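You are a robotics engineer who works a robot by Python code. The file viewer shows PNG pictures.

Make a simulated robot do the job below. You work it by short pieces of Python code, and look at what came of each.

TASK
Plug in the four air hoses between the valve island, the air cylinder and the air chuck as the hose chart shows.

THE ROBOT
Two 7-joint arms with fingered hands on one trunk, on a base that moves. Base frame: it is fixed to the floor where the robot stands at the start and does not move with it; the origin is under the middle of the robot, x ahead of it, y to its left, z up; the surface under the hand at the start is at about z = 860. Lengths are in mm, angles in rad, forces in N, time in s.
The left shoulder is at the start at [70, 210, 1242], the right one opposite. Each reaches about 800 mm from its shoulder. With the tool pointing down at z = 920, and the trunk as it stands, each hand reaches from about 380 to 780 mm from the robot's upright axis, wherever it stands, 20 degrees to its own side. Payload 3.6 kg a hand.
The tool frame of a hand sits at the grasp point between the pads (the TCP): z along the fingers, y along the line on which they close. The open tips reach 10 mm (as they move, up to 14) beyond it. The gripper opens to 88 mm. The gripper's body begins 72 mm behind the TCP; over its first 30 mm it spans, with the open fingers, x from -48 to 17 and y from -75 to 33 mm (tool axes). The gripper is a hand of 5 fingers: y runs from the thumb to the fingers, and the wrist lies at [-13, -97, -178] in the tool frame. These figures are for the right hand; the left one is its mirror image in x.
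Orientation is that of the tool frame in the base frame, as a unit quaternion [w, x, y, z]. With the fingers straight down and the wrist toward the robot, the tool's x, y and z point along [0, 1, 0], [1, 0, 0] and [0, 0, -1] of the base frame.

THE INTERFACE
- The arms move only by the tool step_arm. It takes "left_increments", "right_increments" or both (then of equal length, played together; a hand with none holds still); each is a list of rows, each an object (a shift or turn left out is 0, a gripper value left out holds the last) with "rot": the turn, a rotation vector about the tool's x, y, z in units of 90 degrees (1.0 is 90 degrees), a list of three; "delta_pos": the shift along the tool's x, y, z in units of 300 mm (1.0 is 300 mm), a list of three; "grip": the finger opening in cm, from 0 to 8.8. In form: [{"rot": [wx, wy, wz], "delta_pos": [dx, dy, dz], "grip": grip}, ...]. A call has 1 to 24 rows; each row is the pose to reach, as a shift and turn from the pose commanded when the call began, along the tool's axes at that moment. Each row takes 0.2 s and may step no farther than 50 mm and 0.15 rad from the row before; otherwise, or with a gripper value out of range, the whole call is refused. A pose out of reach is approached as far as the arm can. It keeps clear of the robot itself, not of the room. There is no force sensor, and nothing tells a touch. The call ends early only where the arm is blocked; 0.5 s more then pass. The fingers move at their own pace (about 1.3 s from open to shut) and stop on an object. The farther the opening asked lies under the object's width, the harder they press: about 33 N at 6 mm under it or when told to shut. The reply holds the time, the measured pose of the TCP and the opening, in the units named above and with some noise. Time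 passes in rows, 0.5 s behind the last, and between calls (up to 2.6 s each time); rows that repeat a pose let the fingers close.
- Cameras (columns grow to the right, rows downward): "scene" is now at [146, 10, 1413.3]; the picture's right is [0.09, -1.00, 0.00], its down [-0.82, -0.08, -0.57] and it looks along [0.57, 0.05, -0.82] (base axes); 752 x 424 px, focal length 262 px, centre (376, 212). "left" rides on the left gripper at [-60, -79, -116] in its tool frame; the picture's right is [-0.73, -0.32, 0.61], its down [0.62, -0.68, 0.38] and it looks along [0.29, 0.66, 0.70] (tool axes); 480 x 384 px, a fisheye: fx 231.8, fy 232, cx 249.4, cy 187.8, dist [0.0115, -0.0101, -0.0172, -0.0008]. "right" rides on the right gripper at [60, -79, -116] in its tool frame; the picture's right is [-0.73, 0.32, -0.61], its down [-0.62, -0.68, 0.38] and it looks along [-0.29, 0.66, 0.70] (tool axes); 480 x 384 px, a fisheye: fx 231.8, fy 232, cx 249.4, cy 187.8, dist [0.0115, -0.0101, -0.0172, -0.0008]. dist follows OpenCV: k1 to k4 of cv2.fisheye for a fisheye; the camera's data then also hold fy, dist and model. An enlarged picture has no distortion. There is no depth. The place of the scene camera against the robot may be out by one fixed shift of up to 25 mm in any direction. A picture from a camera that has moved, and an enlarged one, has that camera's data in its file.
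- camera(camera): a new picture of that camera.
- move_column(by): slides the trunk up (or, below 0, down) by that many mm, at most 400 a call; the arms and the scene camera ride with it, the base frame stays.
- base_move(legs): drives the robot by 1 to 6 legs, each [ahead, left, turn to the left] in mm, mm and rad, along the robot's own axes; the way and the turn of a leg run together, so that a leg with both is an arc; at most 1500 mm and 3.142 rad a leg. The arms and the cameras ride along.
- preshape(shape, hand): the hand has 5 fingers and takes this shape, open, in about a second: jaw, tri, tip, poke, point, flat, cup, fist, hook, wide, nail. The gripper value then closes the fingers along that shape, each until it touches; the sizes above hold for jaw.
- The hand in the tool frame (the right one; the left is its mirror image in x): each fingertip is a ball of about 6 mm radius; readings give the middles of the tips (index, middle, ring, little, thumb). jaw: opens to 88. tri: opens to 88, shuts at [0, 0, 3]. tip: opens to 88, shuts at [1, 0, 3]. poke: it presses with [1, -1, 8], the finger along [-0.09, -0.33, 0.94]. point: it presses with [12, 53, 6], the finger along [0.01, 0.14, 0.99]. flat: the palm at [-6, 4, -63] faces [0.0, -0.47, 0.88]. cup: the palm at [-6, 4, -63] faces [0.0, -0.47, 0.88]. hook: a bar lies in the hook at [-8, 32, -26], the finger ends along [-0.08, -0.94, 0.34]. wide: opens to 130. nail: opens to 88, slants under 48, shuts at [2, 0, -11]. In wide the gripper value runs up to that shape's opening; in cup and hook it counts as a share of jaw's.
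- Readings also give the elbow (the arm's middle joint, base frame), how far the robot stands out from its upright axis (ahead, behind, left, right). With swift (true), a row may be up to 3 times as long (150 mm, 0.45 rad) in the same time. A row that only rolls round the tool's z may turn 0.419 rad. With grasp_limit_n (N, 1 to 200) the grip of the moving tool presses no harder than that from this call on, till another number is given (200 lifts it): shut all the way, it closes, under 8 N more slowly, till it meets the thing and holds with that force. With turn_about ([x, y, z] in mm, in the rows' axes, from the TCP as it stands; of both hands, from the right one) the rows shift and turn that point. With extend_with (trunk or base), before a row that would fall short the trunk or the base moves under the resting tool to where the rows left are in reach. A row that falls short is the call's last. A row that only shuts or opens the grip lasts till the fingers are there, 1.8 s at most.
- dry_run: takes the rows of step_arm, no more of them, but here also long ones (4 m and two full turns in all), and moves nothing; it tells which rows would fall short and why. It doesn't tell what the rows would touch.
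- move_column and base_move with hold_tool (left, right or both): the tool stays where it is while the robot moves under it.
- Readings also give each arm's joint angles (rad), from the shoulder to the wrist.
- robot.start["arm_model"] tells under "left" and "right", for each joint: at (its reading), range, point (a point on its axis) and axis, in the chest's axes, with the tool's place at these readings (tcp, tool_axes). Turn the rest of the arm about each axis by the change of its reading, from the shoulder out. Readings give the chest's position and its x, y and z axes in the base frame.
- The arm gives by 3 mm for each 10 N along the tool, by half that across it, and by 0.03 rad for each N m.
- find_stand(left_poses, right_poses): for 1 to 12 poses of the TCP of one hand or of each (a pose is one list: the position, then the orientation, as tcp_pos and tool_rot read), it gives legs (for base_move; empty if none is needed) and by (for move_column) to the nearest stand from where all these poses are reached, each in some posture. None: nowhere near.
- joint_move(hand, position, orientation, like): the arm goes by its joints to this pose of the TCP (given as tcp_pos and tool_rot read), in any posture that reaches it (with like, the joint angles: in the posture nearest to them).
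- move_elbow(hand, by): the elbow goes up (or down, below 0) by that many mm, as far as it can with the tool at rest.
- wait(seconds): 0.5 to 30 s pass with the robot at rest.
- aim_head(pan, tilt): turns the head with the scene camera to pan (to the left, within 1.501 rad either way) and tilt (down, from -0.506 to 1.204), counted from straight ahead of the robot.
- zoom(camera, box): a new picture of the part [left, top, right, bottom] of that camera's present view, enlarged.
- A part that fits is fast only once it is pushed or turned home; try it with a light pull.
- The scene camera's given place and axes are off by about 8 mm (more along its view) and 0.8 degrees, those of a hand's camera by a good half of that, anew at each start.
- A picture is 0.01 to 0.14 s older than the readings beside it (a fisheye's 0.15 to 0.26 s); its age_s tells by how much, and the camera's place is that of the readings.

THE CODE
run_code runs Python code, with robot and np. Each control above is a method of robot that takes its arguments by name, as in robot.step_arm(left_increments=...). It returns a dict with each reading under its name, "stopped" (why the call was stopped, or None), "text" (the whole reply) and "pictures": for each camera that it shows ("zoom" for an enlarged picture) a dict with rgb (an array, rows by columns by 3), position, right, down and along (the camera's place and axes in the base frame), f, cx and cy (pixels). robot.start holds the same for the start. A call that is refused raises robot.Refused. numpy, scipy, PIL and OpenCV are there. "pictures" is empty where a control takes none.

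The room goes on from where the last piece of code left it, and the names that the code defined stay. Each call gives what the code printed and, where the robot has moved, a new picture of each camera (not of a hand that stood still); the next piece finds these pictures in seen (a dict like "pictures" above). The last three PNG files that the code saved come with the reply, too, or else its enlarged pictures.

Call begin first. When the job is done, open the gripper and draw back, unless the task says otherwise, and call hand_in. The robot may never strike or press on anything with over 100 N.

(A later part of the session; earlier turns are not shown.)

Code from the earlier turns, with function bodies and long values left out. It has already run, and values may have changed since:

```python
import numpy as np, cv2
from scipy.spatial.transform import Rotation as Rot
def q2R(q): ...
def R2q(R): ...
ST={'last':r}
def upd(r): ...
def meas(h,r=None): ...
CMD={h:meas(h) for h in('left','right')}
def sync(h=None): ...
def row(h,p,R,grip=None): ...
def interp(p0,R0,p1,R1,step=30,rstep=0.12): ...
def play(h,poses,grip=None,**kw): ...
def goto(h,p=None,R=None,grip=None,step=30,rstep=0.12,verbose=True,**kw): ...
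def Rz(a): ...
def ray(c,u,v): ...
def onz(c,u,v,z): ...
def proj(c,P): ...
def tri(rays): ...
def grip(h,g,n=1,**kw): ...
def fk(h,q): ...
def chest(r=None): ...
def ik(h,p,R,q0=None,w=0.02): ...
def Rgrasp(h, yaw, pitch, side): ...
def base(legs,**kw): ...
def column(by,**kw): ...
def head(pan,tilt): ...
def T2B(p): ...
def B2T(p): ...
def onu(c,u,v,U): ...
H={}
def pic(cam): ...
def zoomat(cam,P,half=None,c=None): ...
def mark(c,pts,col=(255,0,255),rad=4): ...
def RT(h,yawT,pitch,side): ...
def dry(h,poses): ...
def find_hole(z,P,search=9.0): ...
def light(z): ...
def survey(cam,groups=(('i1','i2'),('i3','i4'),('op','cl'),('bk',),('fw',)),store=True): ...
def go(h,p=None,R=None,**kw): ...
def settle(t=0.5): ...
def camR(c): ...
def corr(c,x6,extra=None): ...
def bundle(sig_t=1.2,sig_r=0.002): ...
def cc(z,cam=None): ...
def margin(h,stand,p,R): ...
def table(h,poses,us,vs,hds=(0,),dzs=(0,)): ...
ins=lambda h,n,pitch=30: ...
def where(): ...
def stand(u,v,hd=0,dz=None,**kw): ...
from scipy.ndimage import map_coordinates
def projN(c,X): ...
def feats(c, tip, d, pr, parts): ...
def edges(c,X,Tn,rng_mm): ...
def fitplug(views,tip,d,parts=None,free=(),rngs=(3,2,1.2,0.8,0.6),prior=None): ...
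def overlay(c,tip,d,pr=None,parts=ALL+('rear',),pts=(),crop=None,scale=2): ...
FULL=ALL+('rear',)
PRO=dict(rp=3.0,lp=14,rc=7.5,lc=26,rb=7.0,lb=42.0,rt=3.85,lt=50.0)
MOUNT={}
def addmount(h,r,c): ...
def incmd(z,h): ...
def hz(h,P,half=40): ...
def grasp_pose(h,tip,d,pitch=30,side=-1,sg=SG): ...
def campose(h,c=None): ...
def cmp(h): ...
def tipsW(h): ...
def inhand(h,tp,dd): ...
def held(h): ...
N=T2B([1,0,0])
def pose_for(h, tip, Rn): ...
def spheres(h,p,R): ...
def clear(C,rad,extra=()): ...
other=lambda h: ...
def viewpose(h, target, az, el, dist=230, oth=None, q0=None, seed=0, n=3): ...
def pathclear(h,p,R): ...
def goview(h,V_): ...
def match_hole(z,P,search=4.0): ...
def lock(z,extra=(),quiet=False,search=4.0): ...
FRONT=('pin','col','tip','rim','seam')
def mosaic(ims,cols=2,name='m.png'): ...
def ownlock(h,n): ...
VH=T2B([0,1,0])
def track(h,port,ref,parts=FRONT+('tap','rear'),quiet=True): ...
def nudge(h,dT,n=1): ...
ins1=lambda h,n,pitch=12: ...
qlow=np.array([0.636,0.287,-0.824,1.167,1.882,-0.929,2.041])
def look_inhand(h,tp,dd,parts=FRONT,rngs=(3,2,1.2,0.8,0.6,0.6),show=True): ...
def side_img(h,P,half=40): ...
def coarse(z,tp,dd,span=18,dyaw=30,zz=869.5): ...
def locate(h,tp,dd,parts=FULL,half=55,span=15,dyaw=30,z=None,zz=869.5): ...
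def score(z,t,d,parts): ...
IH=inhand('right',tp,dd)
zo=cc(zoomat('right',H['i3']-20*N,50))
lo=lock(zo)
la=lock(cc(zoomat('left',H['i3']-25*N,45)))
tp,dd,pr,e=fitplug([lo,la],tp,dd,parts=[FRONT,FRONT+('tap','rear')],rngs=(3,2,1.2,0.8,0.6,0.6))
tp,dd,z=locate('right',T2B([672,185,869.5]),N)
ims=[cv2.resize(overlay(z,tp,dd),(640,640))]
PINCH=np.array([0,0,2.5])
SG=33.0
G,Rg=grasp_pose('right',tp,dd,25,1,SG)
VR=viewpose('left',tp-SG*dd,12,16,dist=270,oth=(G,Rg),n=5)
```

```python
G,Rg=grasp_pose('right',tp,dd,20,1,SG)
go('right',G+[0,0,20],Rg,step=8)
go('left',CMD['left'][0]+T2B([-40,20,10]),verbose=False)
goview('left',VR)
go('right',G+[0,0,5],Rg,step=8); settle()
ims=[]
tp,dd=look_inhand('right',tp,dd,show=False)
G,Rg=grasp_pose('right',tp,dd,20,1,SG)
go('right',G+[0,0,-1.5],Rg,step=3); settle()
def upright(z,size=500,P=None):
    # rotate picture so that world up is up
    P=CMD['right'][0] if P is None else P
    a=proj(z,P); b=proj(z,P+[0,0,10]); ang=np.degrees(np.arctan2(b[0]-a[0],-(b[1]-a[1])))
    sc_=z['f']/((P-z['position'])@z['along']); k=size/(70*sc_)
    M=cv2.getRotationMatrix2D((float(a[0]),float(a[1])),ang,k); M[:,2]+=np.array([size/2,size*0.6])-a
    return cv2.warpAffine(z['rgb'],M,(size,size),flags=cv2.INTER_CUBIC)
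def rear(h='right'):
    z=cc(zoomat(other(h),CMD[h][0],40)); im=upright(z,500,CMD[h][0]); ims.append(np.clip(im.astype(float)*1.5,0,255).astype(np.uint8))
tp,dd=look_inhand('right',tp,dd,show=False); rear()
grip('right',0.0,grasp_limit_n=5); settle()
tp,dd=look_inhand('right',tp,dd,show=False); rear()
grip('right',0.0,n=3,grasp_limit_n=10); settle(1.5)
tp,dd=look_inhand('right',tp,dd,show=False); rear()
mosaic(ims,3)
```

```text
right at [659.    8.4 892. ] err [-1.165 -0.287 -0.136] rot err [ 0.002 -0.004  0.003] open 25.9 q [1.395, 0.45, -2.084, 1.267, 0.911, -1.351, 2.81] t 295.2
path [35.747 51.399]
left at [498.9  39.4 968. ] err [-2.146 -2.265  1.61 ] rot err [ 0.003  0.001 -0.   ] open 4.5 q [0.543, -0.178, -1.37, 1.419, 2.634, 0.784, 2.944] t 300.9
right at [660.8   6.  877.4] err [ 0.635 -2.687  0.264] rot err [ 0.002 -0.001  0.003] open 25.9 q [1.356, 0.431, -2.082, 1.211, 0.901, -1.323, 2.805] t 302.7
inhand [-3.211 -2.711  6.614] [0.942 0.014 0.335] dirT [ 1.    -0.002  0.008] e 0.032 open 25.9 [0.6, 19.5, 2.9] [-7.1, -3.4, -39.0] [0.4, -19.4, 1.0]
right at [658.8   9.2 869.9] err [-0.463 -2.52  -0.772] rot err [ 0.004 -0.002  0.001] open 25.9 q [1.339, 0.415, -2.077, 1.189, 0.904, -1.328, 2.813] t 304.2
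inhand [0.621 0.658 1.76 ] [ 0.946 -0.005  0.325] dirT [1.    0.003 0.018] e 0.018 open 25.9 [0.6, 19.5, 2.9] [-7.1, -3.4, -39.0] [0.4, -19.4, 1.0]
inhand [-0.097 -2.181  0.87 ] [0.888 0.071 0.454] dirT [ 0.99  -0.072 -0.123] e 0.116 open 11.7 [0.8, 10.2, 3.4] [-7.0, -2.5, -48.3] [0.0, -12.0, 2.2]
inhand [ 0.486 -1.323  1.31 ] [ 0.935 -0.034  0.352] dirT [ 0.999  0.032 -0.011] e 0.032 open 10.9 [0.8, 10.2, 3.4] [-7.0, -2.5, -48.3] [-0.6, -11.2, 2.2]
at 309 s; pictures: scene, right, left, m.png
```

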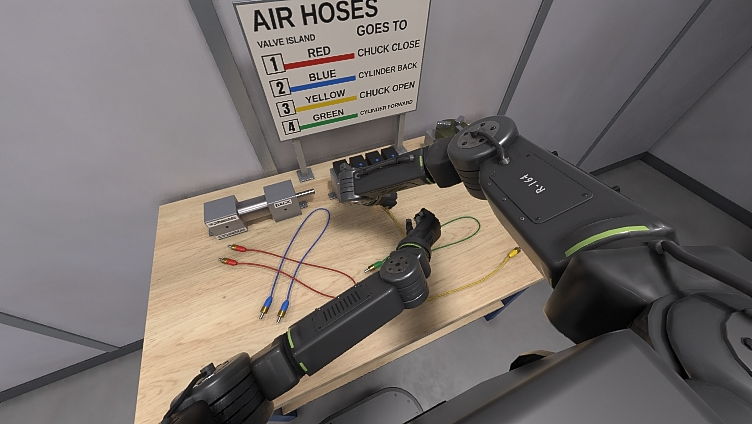

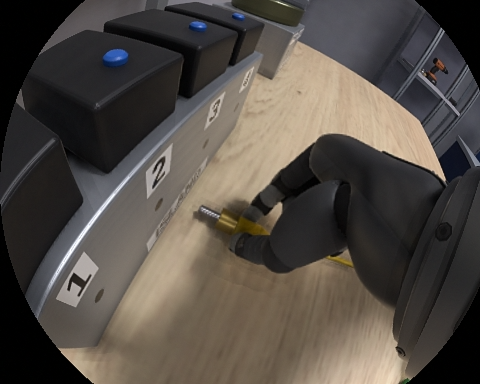

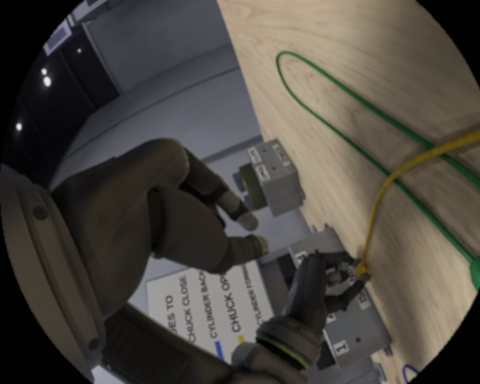

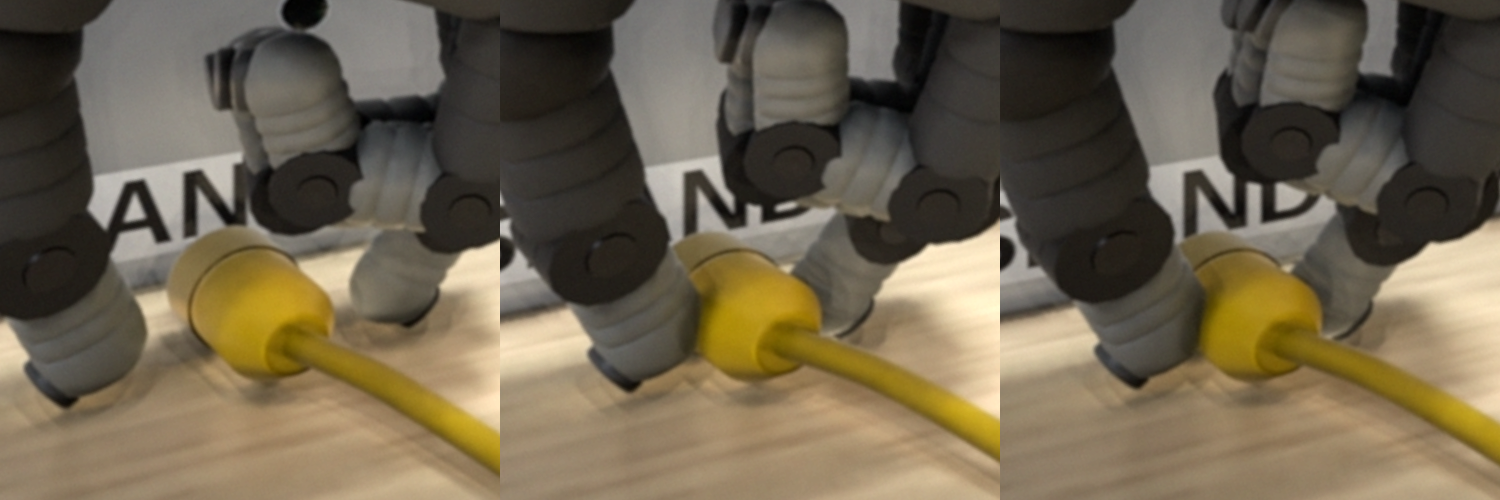

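```python
ims=[]
def look_inhand(h,tp,dd,parts=FRONT,rngs=(2,1.2,0.8,0.6,0.6),show=False,need=None):
    z=hz(h,tp-22*dd,44); best=None
    p,R=CMD[h]
    for off in([0,0,0],[0,1.5,0],[0,-1.5,0],[1.5,0,0],[-1.5,0,0],[0,3,0],[0,-3,0]):
        t0=tp+R@np.array(off); los=t0-z['position']; los/=np.linalg.norm(los)
        pri=lambda t,d:np.tile([((t-t0)@los)*0.004,((d-dd)@los)*0.3],10)
        t,d,pr,e=fitplug([z],t0,dd,parts=[parts],rngs=rngs,prior=pri); sc_=score(z,t,d,parts)
        if best is None or sc_>best[0]: best=(sc_,t,d)
        if sc_>0.75: break
    sc_,t,d=best
    a,b=inhand(h,t-SG*d,d); ft=ST['last'][h+'_fingertips']; print('inhand',a.round(2),b,'dirT',B2T(d),'score %.2f'%sc_,'open',ST['last'][h+'_opening'],ft[0],ft[4])
    if show: ims.append(cv2.resize(overlay(z,t,d,pts=tipsW(h)),(500,500),interpolation=cv2.INTER_AREA))
    if need: assert sc_>0.5 and ST['last'][h+'_opening']>need and np.linalg.norm(a-PINCH)<6,'plug not held as expected'
    return t,d
IH=inhand('right',tp,dd)
go('right',CMD['right'][0]+T2B([0,0,8]),step=4); settle(1)
tp,dd=look_inhand('right',*held('right'),need=7); rear()
settle(6); tp,dd=look_inhand('right',tp,dd,need=7)
for F in(15,20):
    grip('right',0.0,n=3,grasp_limit_n=F); settle(2); print(F)
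    tp,dd=look_inhand('right',tp,dd); rear()
mosaic(ims,3)
```

```text
right at [657.6   9.7 878.4] err [-1.663 -2.02  -0.272] rot err [ 0.003 -0.002 -0.003] open 10.9 q [1.375, 0.424, -2.107, 1.227, 0.929, -1.332, 2.829] t 309.9
inhand [ 0.55 -1.46  1.11] [ 0.937 -0.034  0.349] dirT [ 0.999  0.032 -0.007] score 0.87 open 10.9 [0.8, 10.2, 3.4] [-0.6, -11.2, 2.2]
inhand [ 0.42 -1.56  0.88] [ 0.933 -0.046  0.357] dirT [ 0.999  0.044 -0.016] score 0.87 open 10.9 [0.8, 10.2, 3.4] [-0.6, -11.2, 2.2]
15
inhand [ 0.65 -1.68  1.39] [ 0.936 -0.071  0.345] dirT [ 0.998  0.069 -0.004] score 0.91 open 10.1 [1.3, 9.1, 3.3] [-0.6, -11.2, 2.2]
20
inhand [ 0.84 -3.3   1.4 ] [0.936 0.01  0.352] dirT [ 1.    -0.012 -0.011] score 0.83 open 8.4 [1.3, 9.1, 3.3] [0.6, -11.0, 1.6]
at 322 s; pictures: scene, right, m.png
```

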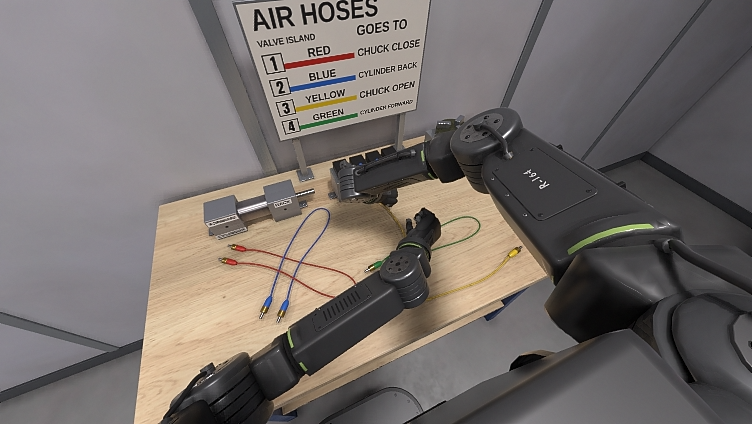

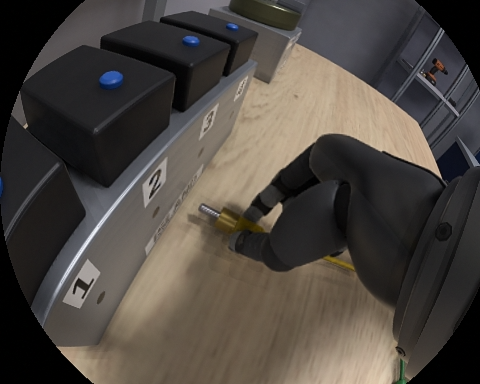

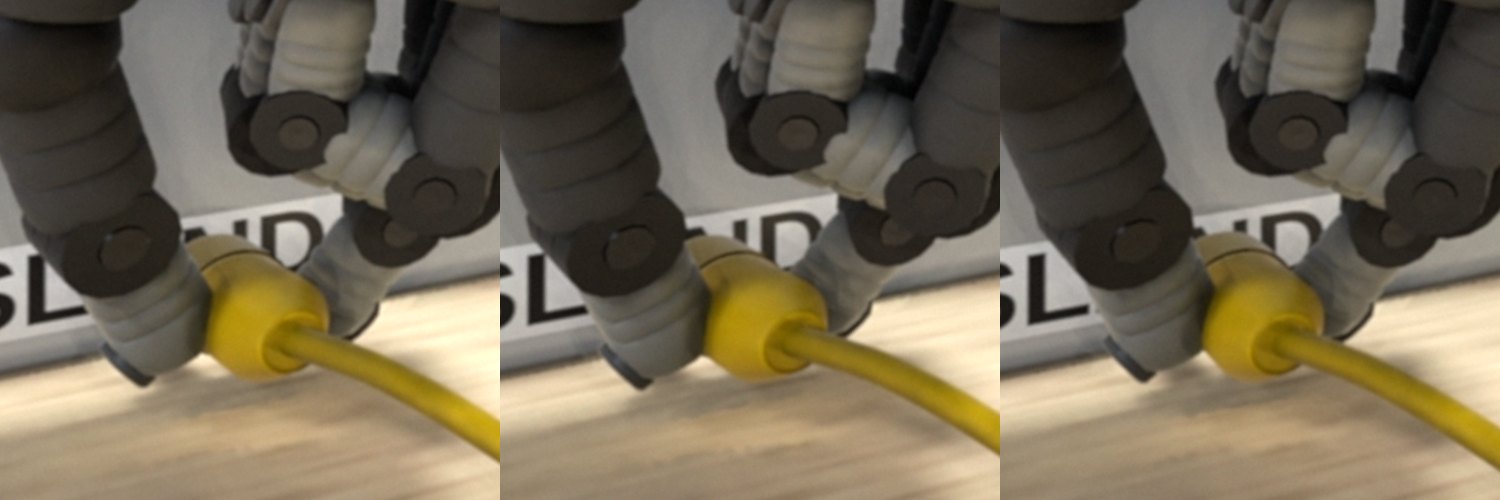

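```python
ims=[]
grip('right',0.0,n=3,grasp_limit_n=15); settle(1)
tp,dd=look_inhand('right',tp,dd,need=6); IH=inhand('right',tp,dd)
def line_up(h,port,gap,R=None,step=6):
    p,R2=pose_for(h,H[port]-gap*N,CMD[h][1] if R is None else R)
    assert Rot.from_matrix(R2@(CMD[h][1] if R is None else R).T).magnitude()<0.2
    go(h,p,R2,step=step,rstep=0.04); settle()
line_up('right','i3',14)
go('left',CMD['left'][0]+T2B([-10,40,10]),verbose=False)
VA=viewpose('left',H['i3']-15*N,68,12,dist=270,q0=qlow,n=3); goview('left',VA)
def measure(h,port,tp,dd,parts=FRONT,show=False,use_other=True):
    lo=lock(cc(zoomat(h,H[port]-16*N,46)),quiet=True); vs=[lo]; pa=[parts]
    if use_other:
        la=lock(cc(zoomat(other(h),H[port]-20*N,42)),quiet=True); vs.append(la); pa.append(parts+('tap','rear'))
    best=None
    for off in([0,0,0],[0,1.5,0],[0,-1.5,0],[1.5,0,0],[-1.5,0,0],[0,0,1.5],[0,0,-1.5],[-3,0,0],[-5,0,0]):
        t,d,pr,e=fitplug(vs,tp+T2B(off),dd,parts=pa,rngs=(2,1.2,0.8,0.6,0.6)); sc_=[score(z,t,d,p_) for z,p_ in zip(vs,pa)]
        if best is None or np.mean(sc_)>np.mean(best[0]): best=(sc_,t,d)
        if np.mean(sc_)>0.75: break
    sc_,t,d=best
    # plug in the hand, free of arm noise
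    mp,mR=MOUNT[h]; Rc=camR(lo); ih=mp+mR@(Rc.T@(t-SG*d-lo['position']))
    print('tip-hole',B2T(t-H[port]).round(2),'dir',B2T(d),'| cmd',B2T(held(h)[0]-H[port]).round(2),'| inhand',ih.round(2),mR@Rc.T@d,'score',np.round(sc_,2),'locks',[z['nlock'] for z in vs],'open',ST['last'][h+'_opening'])
    if show:
        for z in vs: ims.append(cv2.resize(overlay(z,t,d,pts=[H[port]]),(640,640),interpolation=cv2.INTER_AREA))
    ST['sc']=np.mean(sc_); ST['views']=vs
    return t,d
tp,dd=measure('right','i3',*held('right'),show=True)
mosaic(ims,2)
```

```text
inhand [ 0.36 -1.88  1.53] [ 0.936 -0.054  0.348] dirT [ 0.999  0.052 -0.007] score 0.91 open 7.9 [0.8, 10.5, 2.5] [0.3, -11.2, 2.2]
right at [652.8 -12.  905.1] err [-0.729 -1.507  1.119] rot err [ 0.002 -0.     0.003] open 7.7 q [1.424, 0.492, -2.084, 1.286, 0.946, -1.377, 2.82] t 326.1
view cost 0.22 tcp [519.886 279.813 952.422] az 68 el 12 dist 297 clear 35 hand 50 q [ 0.565  0.211 -1.04   1.275  1.91  -0.6    1.989] zT [ 0.271 -0.891  0.363] yT [-0.176 -0.417 -0.892]
path [34.942 46.784]
left at [571.3 135.1 954.6] err [-2.694 -3.128  2.178] rot err [0.001 0.002 0.   ] open 4.5 q [0.595, 0.229, -1.1, 1.3, 1.941, -0.553, 2.004] t 331.7
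tip-hole [-15.66  -1.85   0.43] dir [ 1.    -0.007  0.026] | cmd [-14.   0.   0.] | inhand [ 1.02 -0.03  1.87] [ 0.946 -0.044  0.321] score [0.94 0.48] locks [0, 3] open 7.7
at 333 s; pictures: scene, right, left, m.png
```

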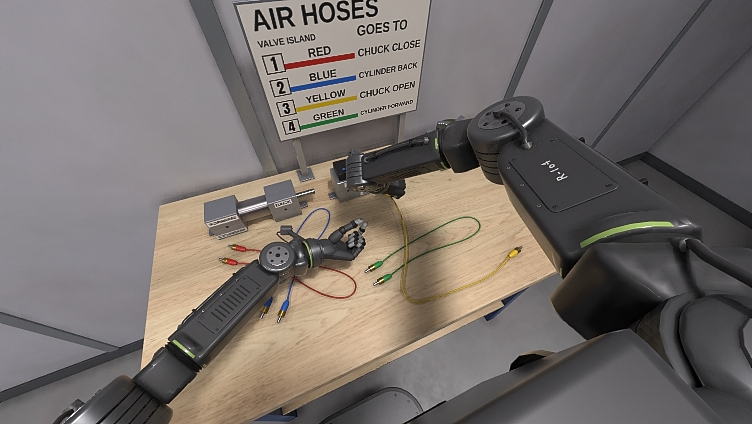

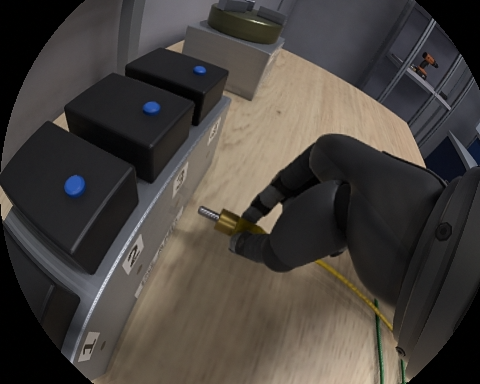

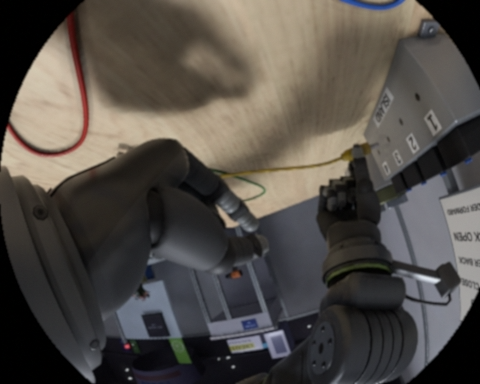

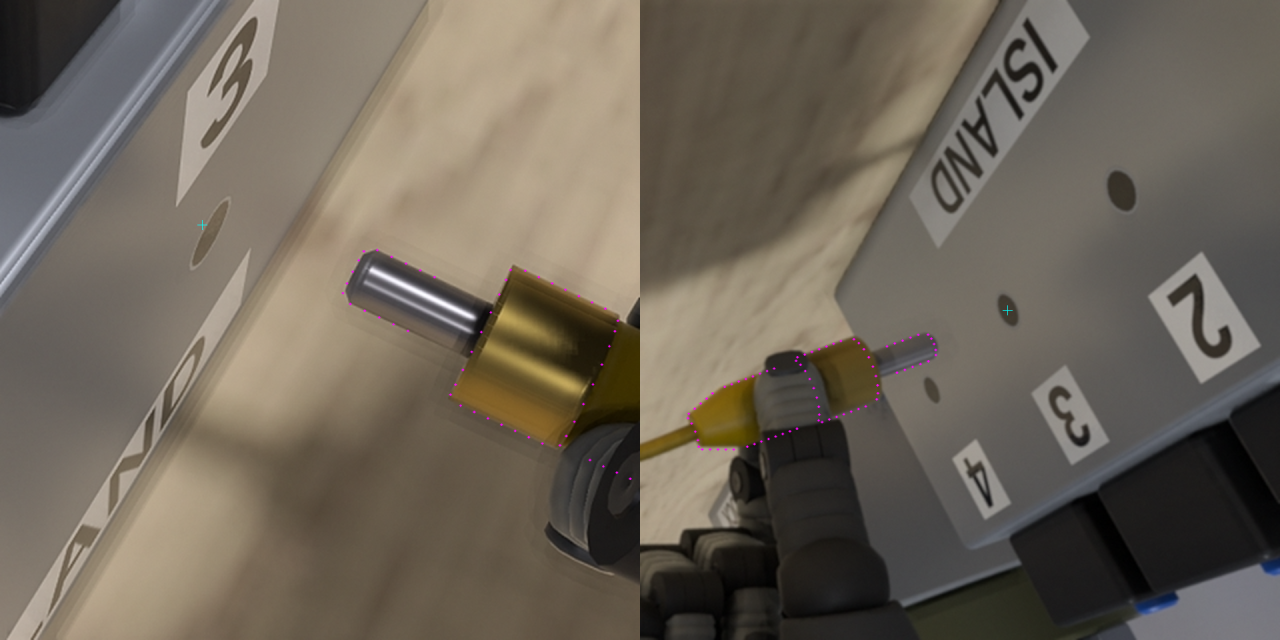

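```python
def match_hole(z,P,search=4.0,thr=0.8):
    if (P-z['position'])@z['along']<30: return None
    g=cv2.cvtColor(z['rgb'],cv2.COLOR_RGB2GRAY).astype(np.float32); u,v=proj(z,P); Hh,W=g.shape
    if not(0<u<W and 0<v<Hh): return None
    def ringp(rad): return np.array([proj(z,P+T2B([0,rad*np.cos(a),rad*np.sin(a)])) for a in np.linspace(0,2*np.pi,40,endpoint=False)])-[u,v]
    ring=ringp(3.5); sc_=np.linalg.norm(ring,axis=1).max()/3.5; r=int(sc_*5.2)+3; S=int(sc_*search)+1
    def disc(rg):
        T_=np.zeros(((2*r+1)*8,(2*r+1)*8),np.uint8); cv2.fillPoly(T_,[np.round(((rg+r+0.5)*8-0.5)*16).astype(np.int32)],255,cv2.LINE_8,4)
        return cv2.resize(T_,(2*r+1,2*r+1),interpolation=cv2.INTER_AREA).astype(np.float32)/255
    D=disc(ring); k=2*int(min(sc_*0.9,5)+2)+1
    mask=cv2.dilate((D>0.05).astype(np.uint8),cv2.getStructuringElement(cv2.MORPH_ELLIPSE,(k,k))).astype(np.float32)
    D1=cv2.GaussianBlur(D,(0,0),0.8); Lp=D1-cv2.GaussianBlur(D,(0,0),1.8); Rm=cv2.GaussianBlur(disc(ringp(3.9)),(0,0),0.8)-D1
    Y,X=np.mgrid[-r:r+1,-r:r+1].astype(np.float32)
    Q,Rr=np.linalg.qr(np.stack([(b*mask).ravel() for b in(np.ones_like(D),X,Y,D1,Lp,Rm)],1)); Q=Q*np.sign(np.diag(Rr))
    x0,y0=max(0,int(u)-r-S),max(0,int(v)-r-S); x1,y1=min(W,int(u)+r+S+1),min(Hh,int(v)+r+S+1)
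    if x1-x0<2*r+5 or y1-y0<2*r+5: return None
    w=g[y0:y1,x0:x1]; w=w-w.mean()
    C=[cv2.matchTemplate(w,np.ascontiguousarray(Q[:,i].reshape(D.shape),np.float32),cv2.TM_CCORR) for i in range(6)]
    tot=cv2.matchTemplate(w*w,mask,cv2.TM_CCORR)-C[0]**2-C[1]**2-C[2]**2
    m=np.sqrt((C[3]**2+C[4]**2+C[5]**2)/np.maximum(tot,1)); m[(C[3]>0)&(np.abs(C[3])>0.5*np.abs(C[5]))]=0
    j,i=np.unravel_index(np.argmax(m),m.shape)
    if m[j,i]<thr or i in(0,m.shape[1]-1) or j in(0,m.shape[0]-1): return None
    A=np.array([[1,x,y,x*x,x*y,y*y] for y in(-1,0,1) for x in(-1,0,1)],float); k=np.linalg.lstsq(A,m[j-1:j+2,i-1:i+2].ravel(),rcond=None)[0]
    dx=np.clip(-np.linalg.solve([[2*k[3],k[4]],[k[4],2*k[5]]],k[1:3]),-1,1)
    return np.array([x0+i+r+0.5,y0+j+r+0.5])+dx,float(m[j,i])
for z in ST['views']: print([(n,match_hole(z,H[n],thr=0.3)) for n in('i2','i3','i4','op')])
ims=[]
tp,dd=measure('right','i3',tp,dd,show=True)
mosaic(ims,2)
```

```text
[('i2', None), ('i3', (array([158.167, 174.5  ]), 0.9287367463111877)), ('i4', None), ('op', None)]
[('i2', (array([360.943, 143.043]), 0.9852874279022217)), ('i3', (array([275.973, 232.765]), 0.9910606145858765)), ('i4', (array([218.834, 292.61 ]), 0.9901612401008606)), ('op', (array([101.13 , 417.773]), 0.7220256924629211))]
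tip-hole [-14.66  -2.29   0.38] dir [0.999 0.001 0.034] | cmd [-14.   0.   0.] | inhand [0.76 0.46 2.44] [ 0.948 -0.051  0.314] score [0.91 0.77] locks [1, 3] open 7.7
at 333 s; pictures: m.png
```

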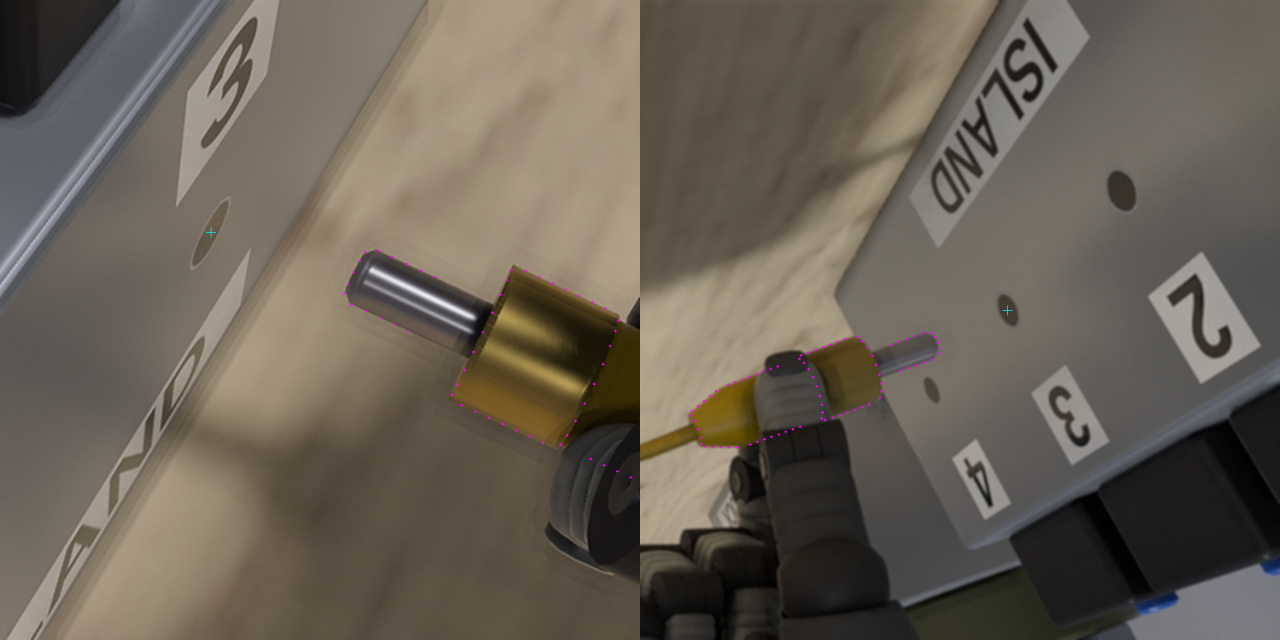

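```python
ims=[]
IH=inhand('right',tp,dd); line_up('right','i3',6,step=3)
tp,dd=measure('right','i3',*held('right'))
def creep(h,port,tp,dd,gaps,gain=0.7,parts=FRONT,show_last=True):
    for k,g in enumerate(gaps):
        e=B2T(H[port]-g*N-tp); assert ST['sc']>0.5 and np.abs(e[1:]).max()<4 and e[0]<5
        st=np.array([e[0],gain*e[1],gain*e[2]]); nudge(h,st,2); settle()
        tp,dd=measure(h,port,tp+T2B(st),dd,parts,show=show_last and k==len(gaps)-1)
    return tp,dd
tp,dd=creep('right','i3',tp,dd,[3,1.5,0.5])
mosaic(ims,2)
```

```text
right at [661.  -11.6 903.7] err [-1.543 -1.13  -1.023] rot err [ 0.    -0.003  0.002] open 7.7 q [1.412, 0.459, -2.066, 1.211, 0.977, -1.374, 2.759] t 334.1
tip-hole [-5.45 -0.73 -1.56] dir [ 1.    -0.004  0.005] | cmd [-6.  0.  0.] | inhand [ 0.97 -0.08  1.63] [ 0.948 -0.048  0.315] score [0.96 0.77] locks [0, 3] open 7.7
tip-hole [-2.26 -3.99  0.54] dir [ 0.998 -0.067  0.018] | cmd [-3.55  0.51  1.09] | inhand [1.22 1.47 2.74] [0.954 0.017 0.301] score [0.96 0.68] locks [0, 2] open 8.8
tip-hole [-4.18 -1.09 -1.5 ] dir [ 0.998 -0.064 -0.02 ] | cmd [-2.79  3.3   0.71] | inhand [0.84 1.01 2.39] [0.942 0.014 0.335] score [0.98 0.37] locks [0, 3] open 8.6
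tip-hole [ 0.91  0.03 -0.34] dir [ 0.997 -0.066 -0.039] | cmd [0.89 4.07 1.76] | inhand [0.82 1.09 2.36] [0.935 0.014 0.353] score [0.85 0.68] locks [0, 3] open 8.6
at 339 s; pictures: scene, right, m.png
```

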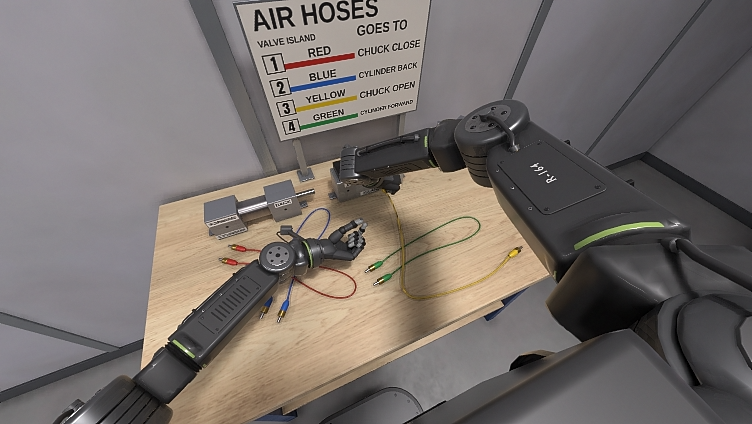

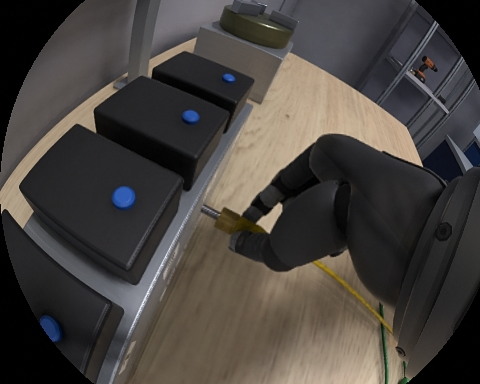

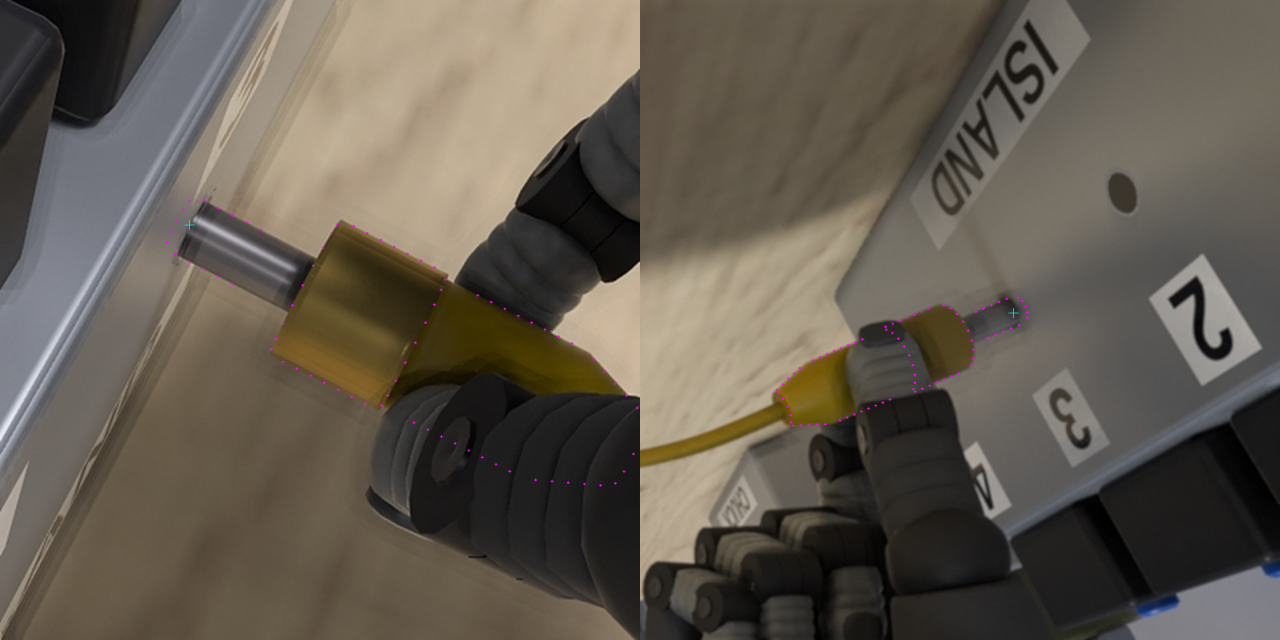

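```python
def closeup(h,port,half=20,span=26):
    out=[]
    for cam in(h,other(h)):
        z=lock(cc(zoomat(cam,H[port]-5*N,40)),quiet=True); P=H[port]-4*N
        a=proj(z,P); b=proj(z,P+10*N); ang=np.degrees(np.arctan2(b[1]-a[1],b[0]-a[0]))
        sc_=z['f']/((P-z['position'])@z['along']); k=640/(span*sc_)
        M=cv2.getRotationMatrix2D((float(a[0]),float(a[1])),ang,k); M[:,2]+=np.array([320,320])-a
        im=cv2.warpAffine(z['rgb'],M,(640,640),flags=cv2.INTER_CUBIC); im=np.clip((im.astype(float)-30)*1.7,0,255).astype(np.uint8); out.append(im)
    return out
mosaic(closeup('right','i3'),2)
```

```text
at 339 s; pictures: m.png
```

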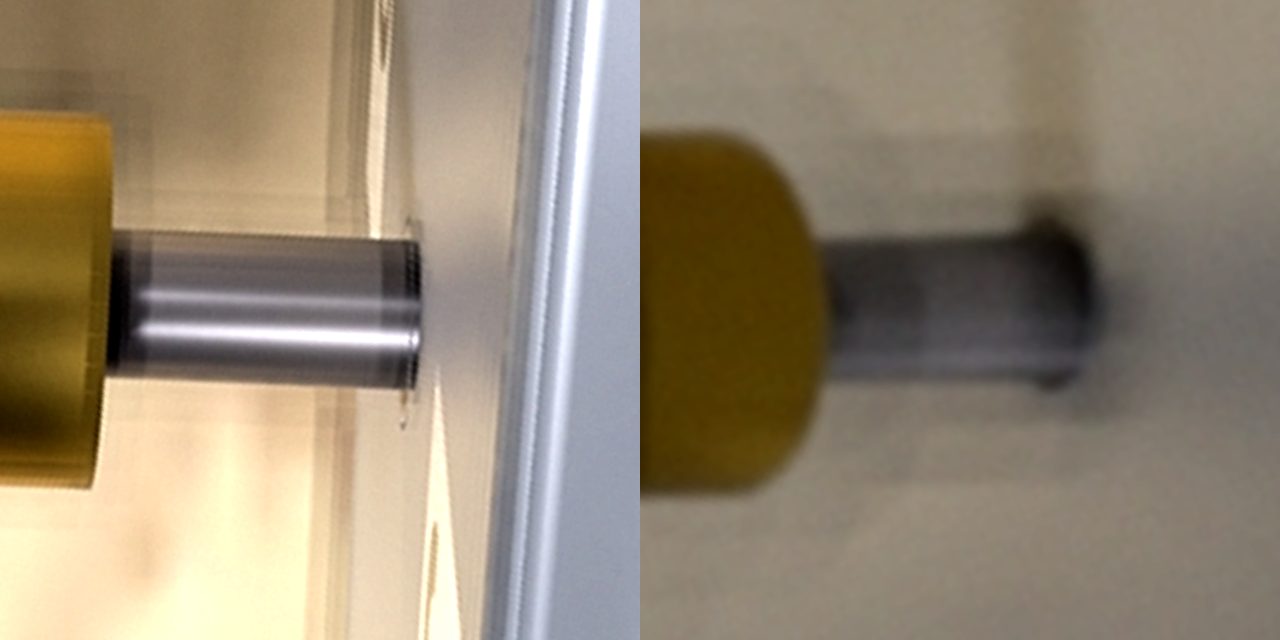

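```python
ims=[]
IN=('col','rim','seam')
IH=inhand('right',tp,dd)
p,R=pose_for('right',tp+1.0*N,CMD['right'][1]); play('right',interp(*CMD['right'],p,R,1,0.02)); settle()
tp,dd=measure('right','i3',*held('right'),IN)
for k in range(3):
    u0=B2T(tp-H['i3'])[0]
    nudge('right',[1.6,0,0],2); settle()
    tp,dd=measure('right','i3',tp+1.2*N,dd,IN,show=k==2)
    if ST['sc']<0.5 or abs(B2T(dd)[1])>0.1 or abs(dd[2])>0.1: break
mosaic(ims+closeup('right','i3'),2)
```

```text
tip-hole [1.12 0.63 1.39] dir [ 0.999 -0.033  0.014] | cmd [ 1.91  0.03 -0.34] | inhand [ 1.19 -0.09 -0.32] [0.94  0.045 0.338] score [0.78 0.51] locks [0, 2] open 7.6
tip-hole [0.86 1.05 1.51] dir [ 1.     0.015 -0.004] | cmd [ 3.51  0.03 -0.34] | inhand [ 0.93  0.31 -0.73] [ 0.935 -0.002  0.354] score [0.69 0.74] locks [0, 2] open 7.8
tip-hole [ 3.85 -0.18 -0.  ] dir [0.999 0.013 0.045] | cmd [ 5.11  0.03 -0.34] | inhand [0.38 2.19 2.43] [ 0.951 -0.001  0.308] score [0.91 0.74] locks [0, 2] open 7.5
tip-hole [ 3.53 -0.39 -0.38] dir [0.999 0.016 0.029] | cmd [ 6.71  0.03 -0.34] | inhand [0.37 1.94 2.62] [ 0.947 -0.004  0.323] score [0.94 0.6 ] locks [0, 2] open 7.4
at 344 s; pictures: scene, right, m.png
```

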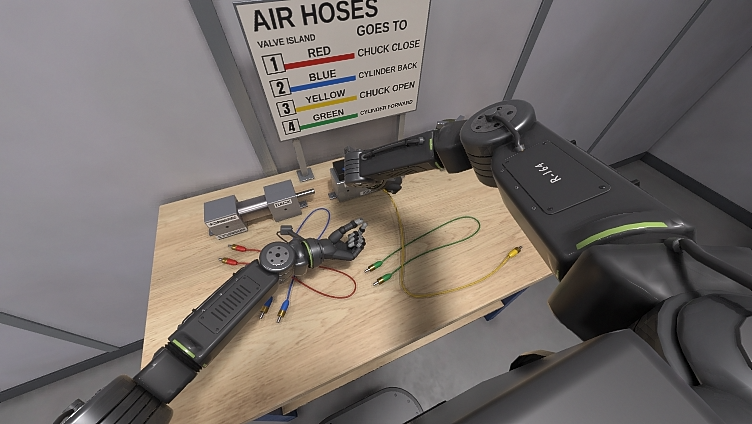

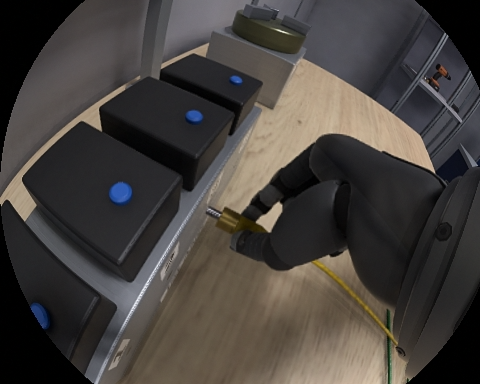

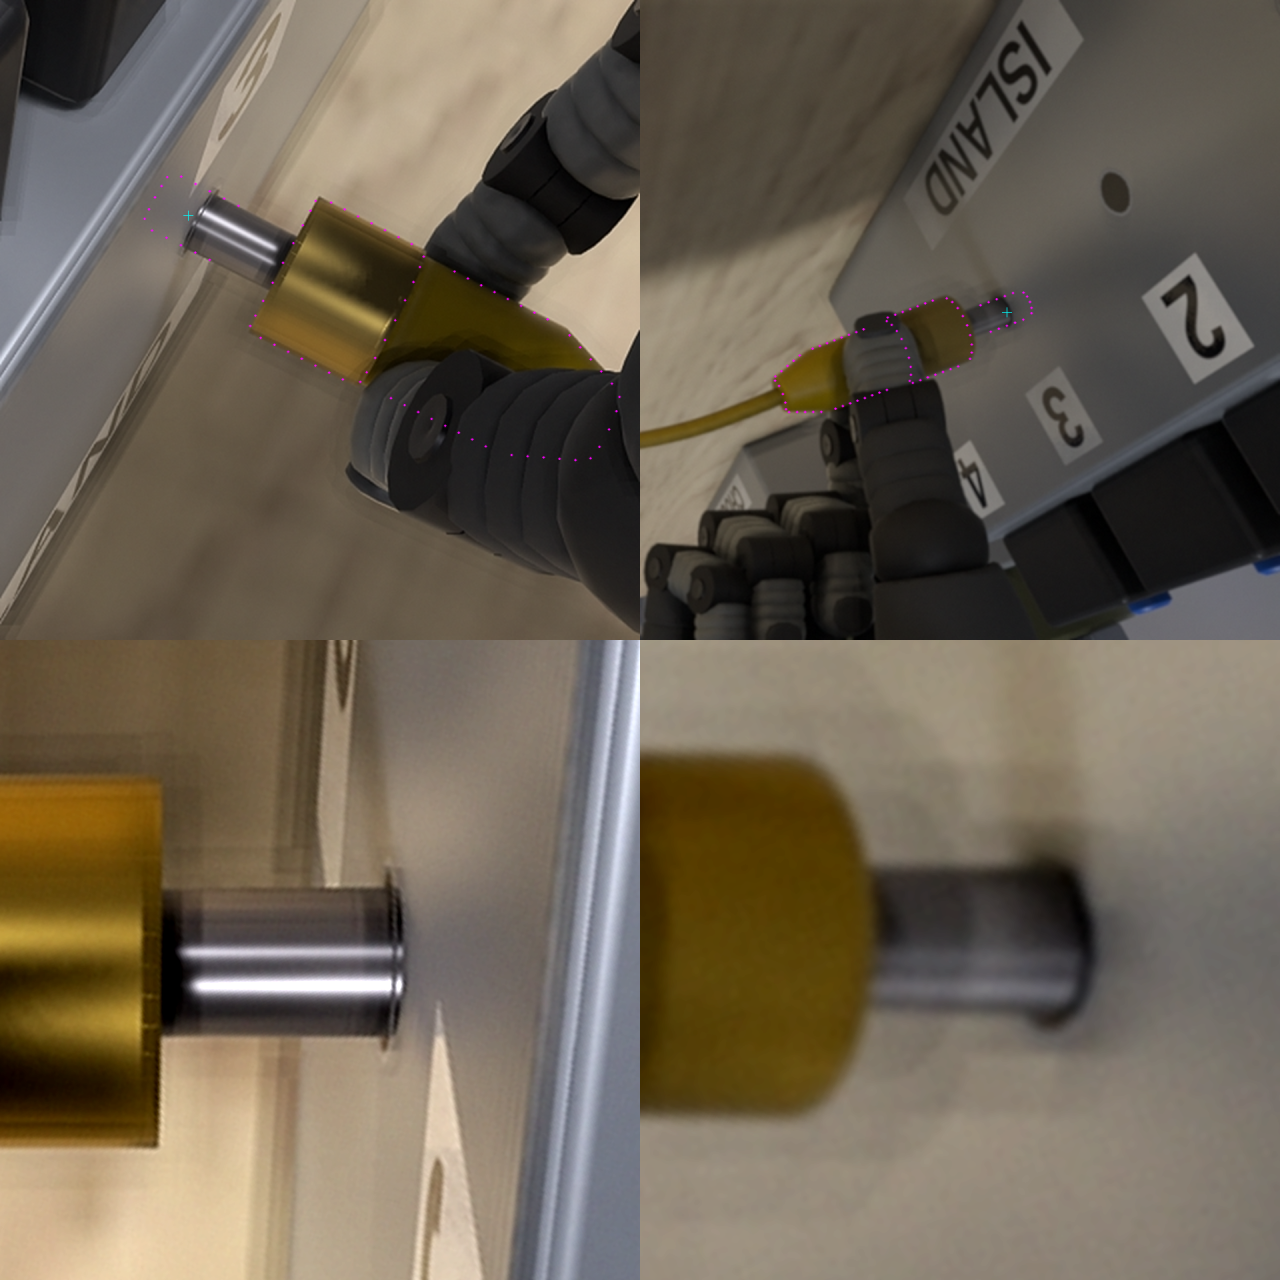

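```python
def seat(h,port,u0,dd,show=False,la=None):
    la=lock(cc(zoomat(other(h),H[port]-20*N,42)),quiet=True); pa=IN+('tap','rear'); best=None
    def pri(t,d):
        k=((t-H[port])@N)/(d@N); e=B2T(t-k*d-H[port]); return np.tile([e[1]*0.1,e[2]*0.03,(d@VH)*1.5],20)
    for du in(0,-1.5,1.5,-3,3):
        t,d,pr,e=fitplug([la],H[port]+(u0+du)*dd,dd,parts=[pa],rngs=(1.5,1.0,0.6,0.6),prior=pri); sc_=score(la,t,d,pa)
        if best is None or sc_>best[0]: best=(sc_,t,d)
    sc_,t,d=best; u=(t-H[port])@N
    zo=hz(h,CMD[h][0]+10*N,44); tc,dc=held(h); bo=None
    for du in(0,-1.5,-3,-4.5,1.5):
        t0=tc+du*dc; los=t0-zo['position']; los/=np.linalg.norm(los)
        t2,d2,pr,e=fitplug([zo],t0,dc,parts=[IN],rngs=(1.5,1.0,0.6,0.6),prior=lambda t,d:np.tile([((t-t0)@los)*0.02,((d-dc)@los)*2],10)); s2=score(zo,t2,d2,IN)
        if bo is None or s2>bo[0]: bo=(s2,t2,d2)
    print('depth %.2f'%u,'dir',B2T(d),'sc %.2f lock %d'%(sc_,la['nlock']),'| cmd %.2f'%((tc-H[port])@N),'| in-hand shift',B2T(bo[1]-SG*bo[2]-tc+SG*dc).round(2),B2T(bo[2]-dc),'sc %.2f'%bo[0],'open',ST['last'][h+'_opening'],ST['last'][h+'_fingertips'][0],ST['last'][h+'_fingertips'][4])
    if show:
        ims.append(cv2.resize(overlay(zo,bo[1],bo[2]),(640,640),interpolation=cv2.INTER_AREA)); ims.append(cv2.resize(overlay(la,t,d,pts=[H[port]]),(640,640),interpolation=cv2.INTER_AREA))
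    ST['slip']=B2T(bo[1]-SG*bo[2]-tc+SG*dc); ST['sc']=min(sc_,bo[0]); ST['dyaw']=B2T(bo[2]-dc)
    return u,d
ims=[]
u,d=seat('right','i3',4,N)
for k in range(4):
    nudge('right',[1.5,0,0],2); settle()
    u,d=seat('right','i3',u+1,d,show=k==3)
    lag=(held('right')[0]-H['i3'])@N-u
    if ST['sc']<0.45 or lag>5 or np.abs(ST['dyaw']).max()>0.1: break
mosaic(ims+closeup('right','i3'),2)
```

```text
depth 3.92 dir [0.999 0.029 0.028] sc 0.77 lock 2 | cmd 6.71 | in-hand shift [ 0.04  1.74 -0.32] [-0.    -0.     0.004] sc 0.97 open 7.4 [1.1, 11.6, 3.9] [0.2, -9.4, 2.5]
depth 5.33 dir [0.999 0.012 0.047] sc 0.79 lock 2 | cmd 8.21 | in-hand shift [ 0.31  1.87 -0.13] [-0.    -0.008  0.007] sc 0.94 open 7.4 [1.0, 11.5, 3.4] [1.0, -10.3, 2.2]
depth 8.26 dir [0.999 0.018 0.049] sc 0.81 lock 1 | cmd 9.71 | in-hand shift [-0.13  1.72 -0.32] [-0.    -0.021  0.018] sc 0.94 open 7.4 [0.6, 10.7, 3.6] [1.0, -10.3, 2.2]
depth 8.06 dir [0.999 0.036 0.025] sc 0.72 lock 2 | cmd 11.21 | in-hand shift [-0.27  1.34 -0.8 ] [-0.    -0.007  0.007] sc 0.94 open 7.4 [0.6, 10.7, 3.6] [0.0, -9.6, 2.0]
depth 8.36 dir [0.999 0.043 0.029] sc 0.68 lock 2 | cmd 12.71 | in-hand shift [-0.98 -0.31  1.8 ] [-0.     0.004  0.002] sc 0.56 open 8.0 [0.0, 10.5, 3.1] [0.0, -9.6, 2.0]
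at 349 s; pictures: scene, right, m.png
```

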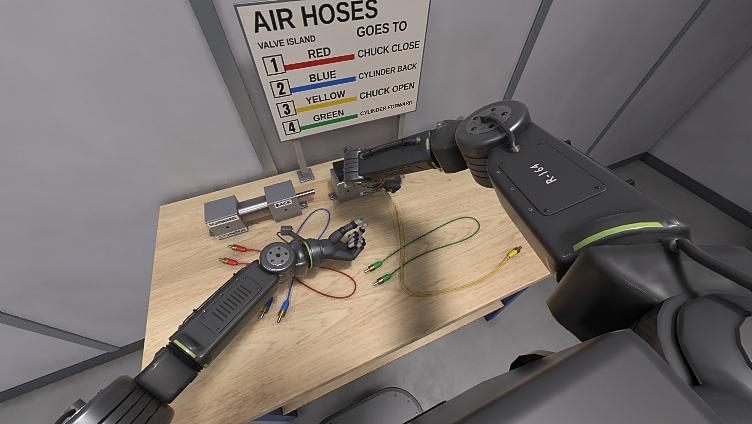

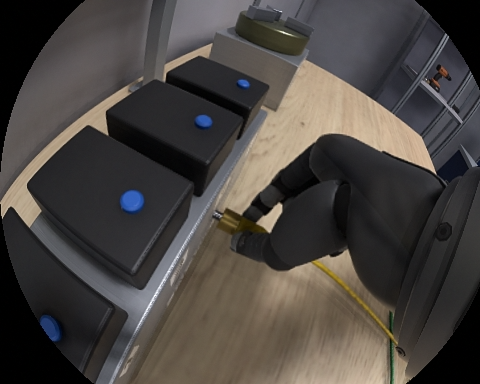

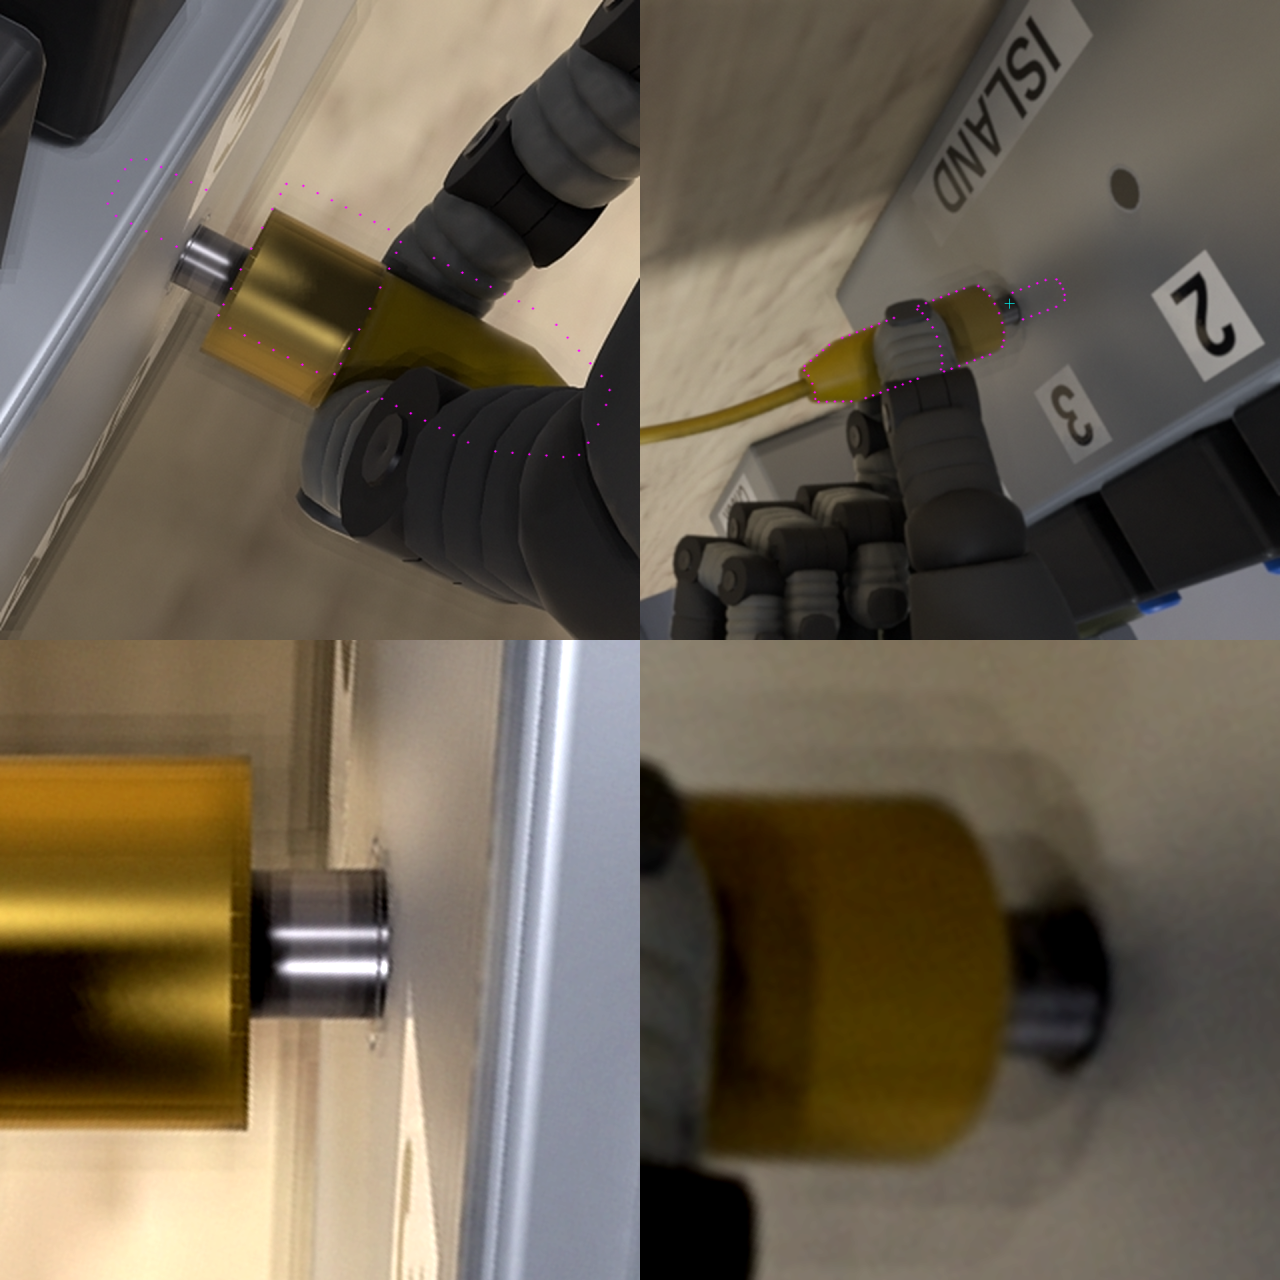

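```python
ims=[]
for k in range(4):
    dT=B2T(d); nudge('right',[1.5,np.clip(dT[1]*15,-.6,.6),np.clip(dT[2]*15,-.6,.6)],2); settle()
    u,d=seat('right','i3',u+1,d)
    lag=(held('right')[0]-H['i3'])@N-u
    if ST['sc']<0.45 or lag>8 or np.abs(ST['dyaw']).max()>0.1 or u>13.3: break
u,d=seat('right','i3',u,d,show=True)
mosaic(ims+closeup('right','i3'),2)
```

```text
depth 9.29 dir [0.999 0.028 0.032] sc 0.72 lock 2 | cmd 14.21 | in-hand shift [-1.27  2.22 -0.07] [-0.    -0.014  0.01 ] sc 0.97 open 8.0 [0.0, 10.5, 3.1] [0.0, -9.6, 2.0]
depth 9.13 dir [0.992 0.009 0.123] sc 0.47 lock 2 | cmd 15.71 | in-hand shift [-1.36  1.96 -0.05] [-0.     0.005 -0.005] sc 0.97 open 8.6 [1.0, 9.9, 3.3] [0.0, -9.6, 2.0]
depth 7.36 dir [0.989 0.008 0.149] sc 0.38 lock 1 | cmd 17.21 | in-hand shift [-0.8   1.96  0.06] [-0.    -0.019  0.01 ] sc 0.97 open 8.7 [1.2, 10.3, 4.8] [0.5, -10.7, 2.5]
depth 8.73 dir [ 0.986 -0.009  0.169] sc 0.34 lock 1 | cmd 17.21 | in-hand shift [-0.8   1.88 -0.08] [-0.    -0.02   0.009] sc 0.97 open 8.7 [1.2, 10.3, 4.8] [0.5, -10.7, 2.5]
at 353 s; pictures: scene, right, m.png
```

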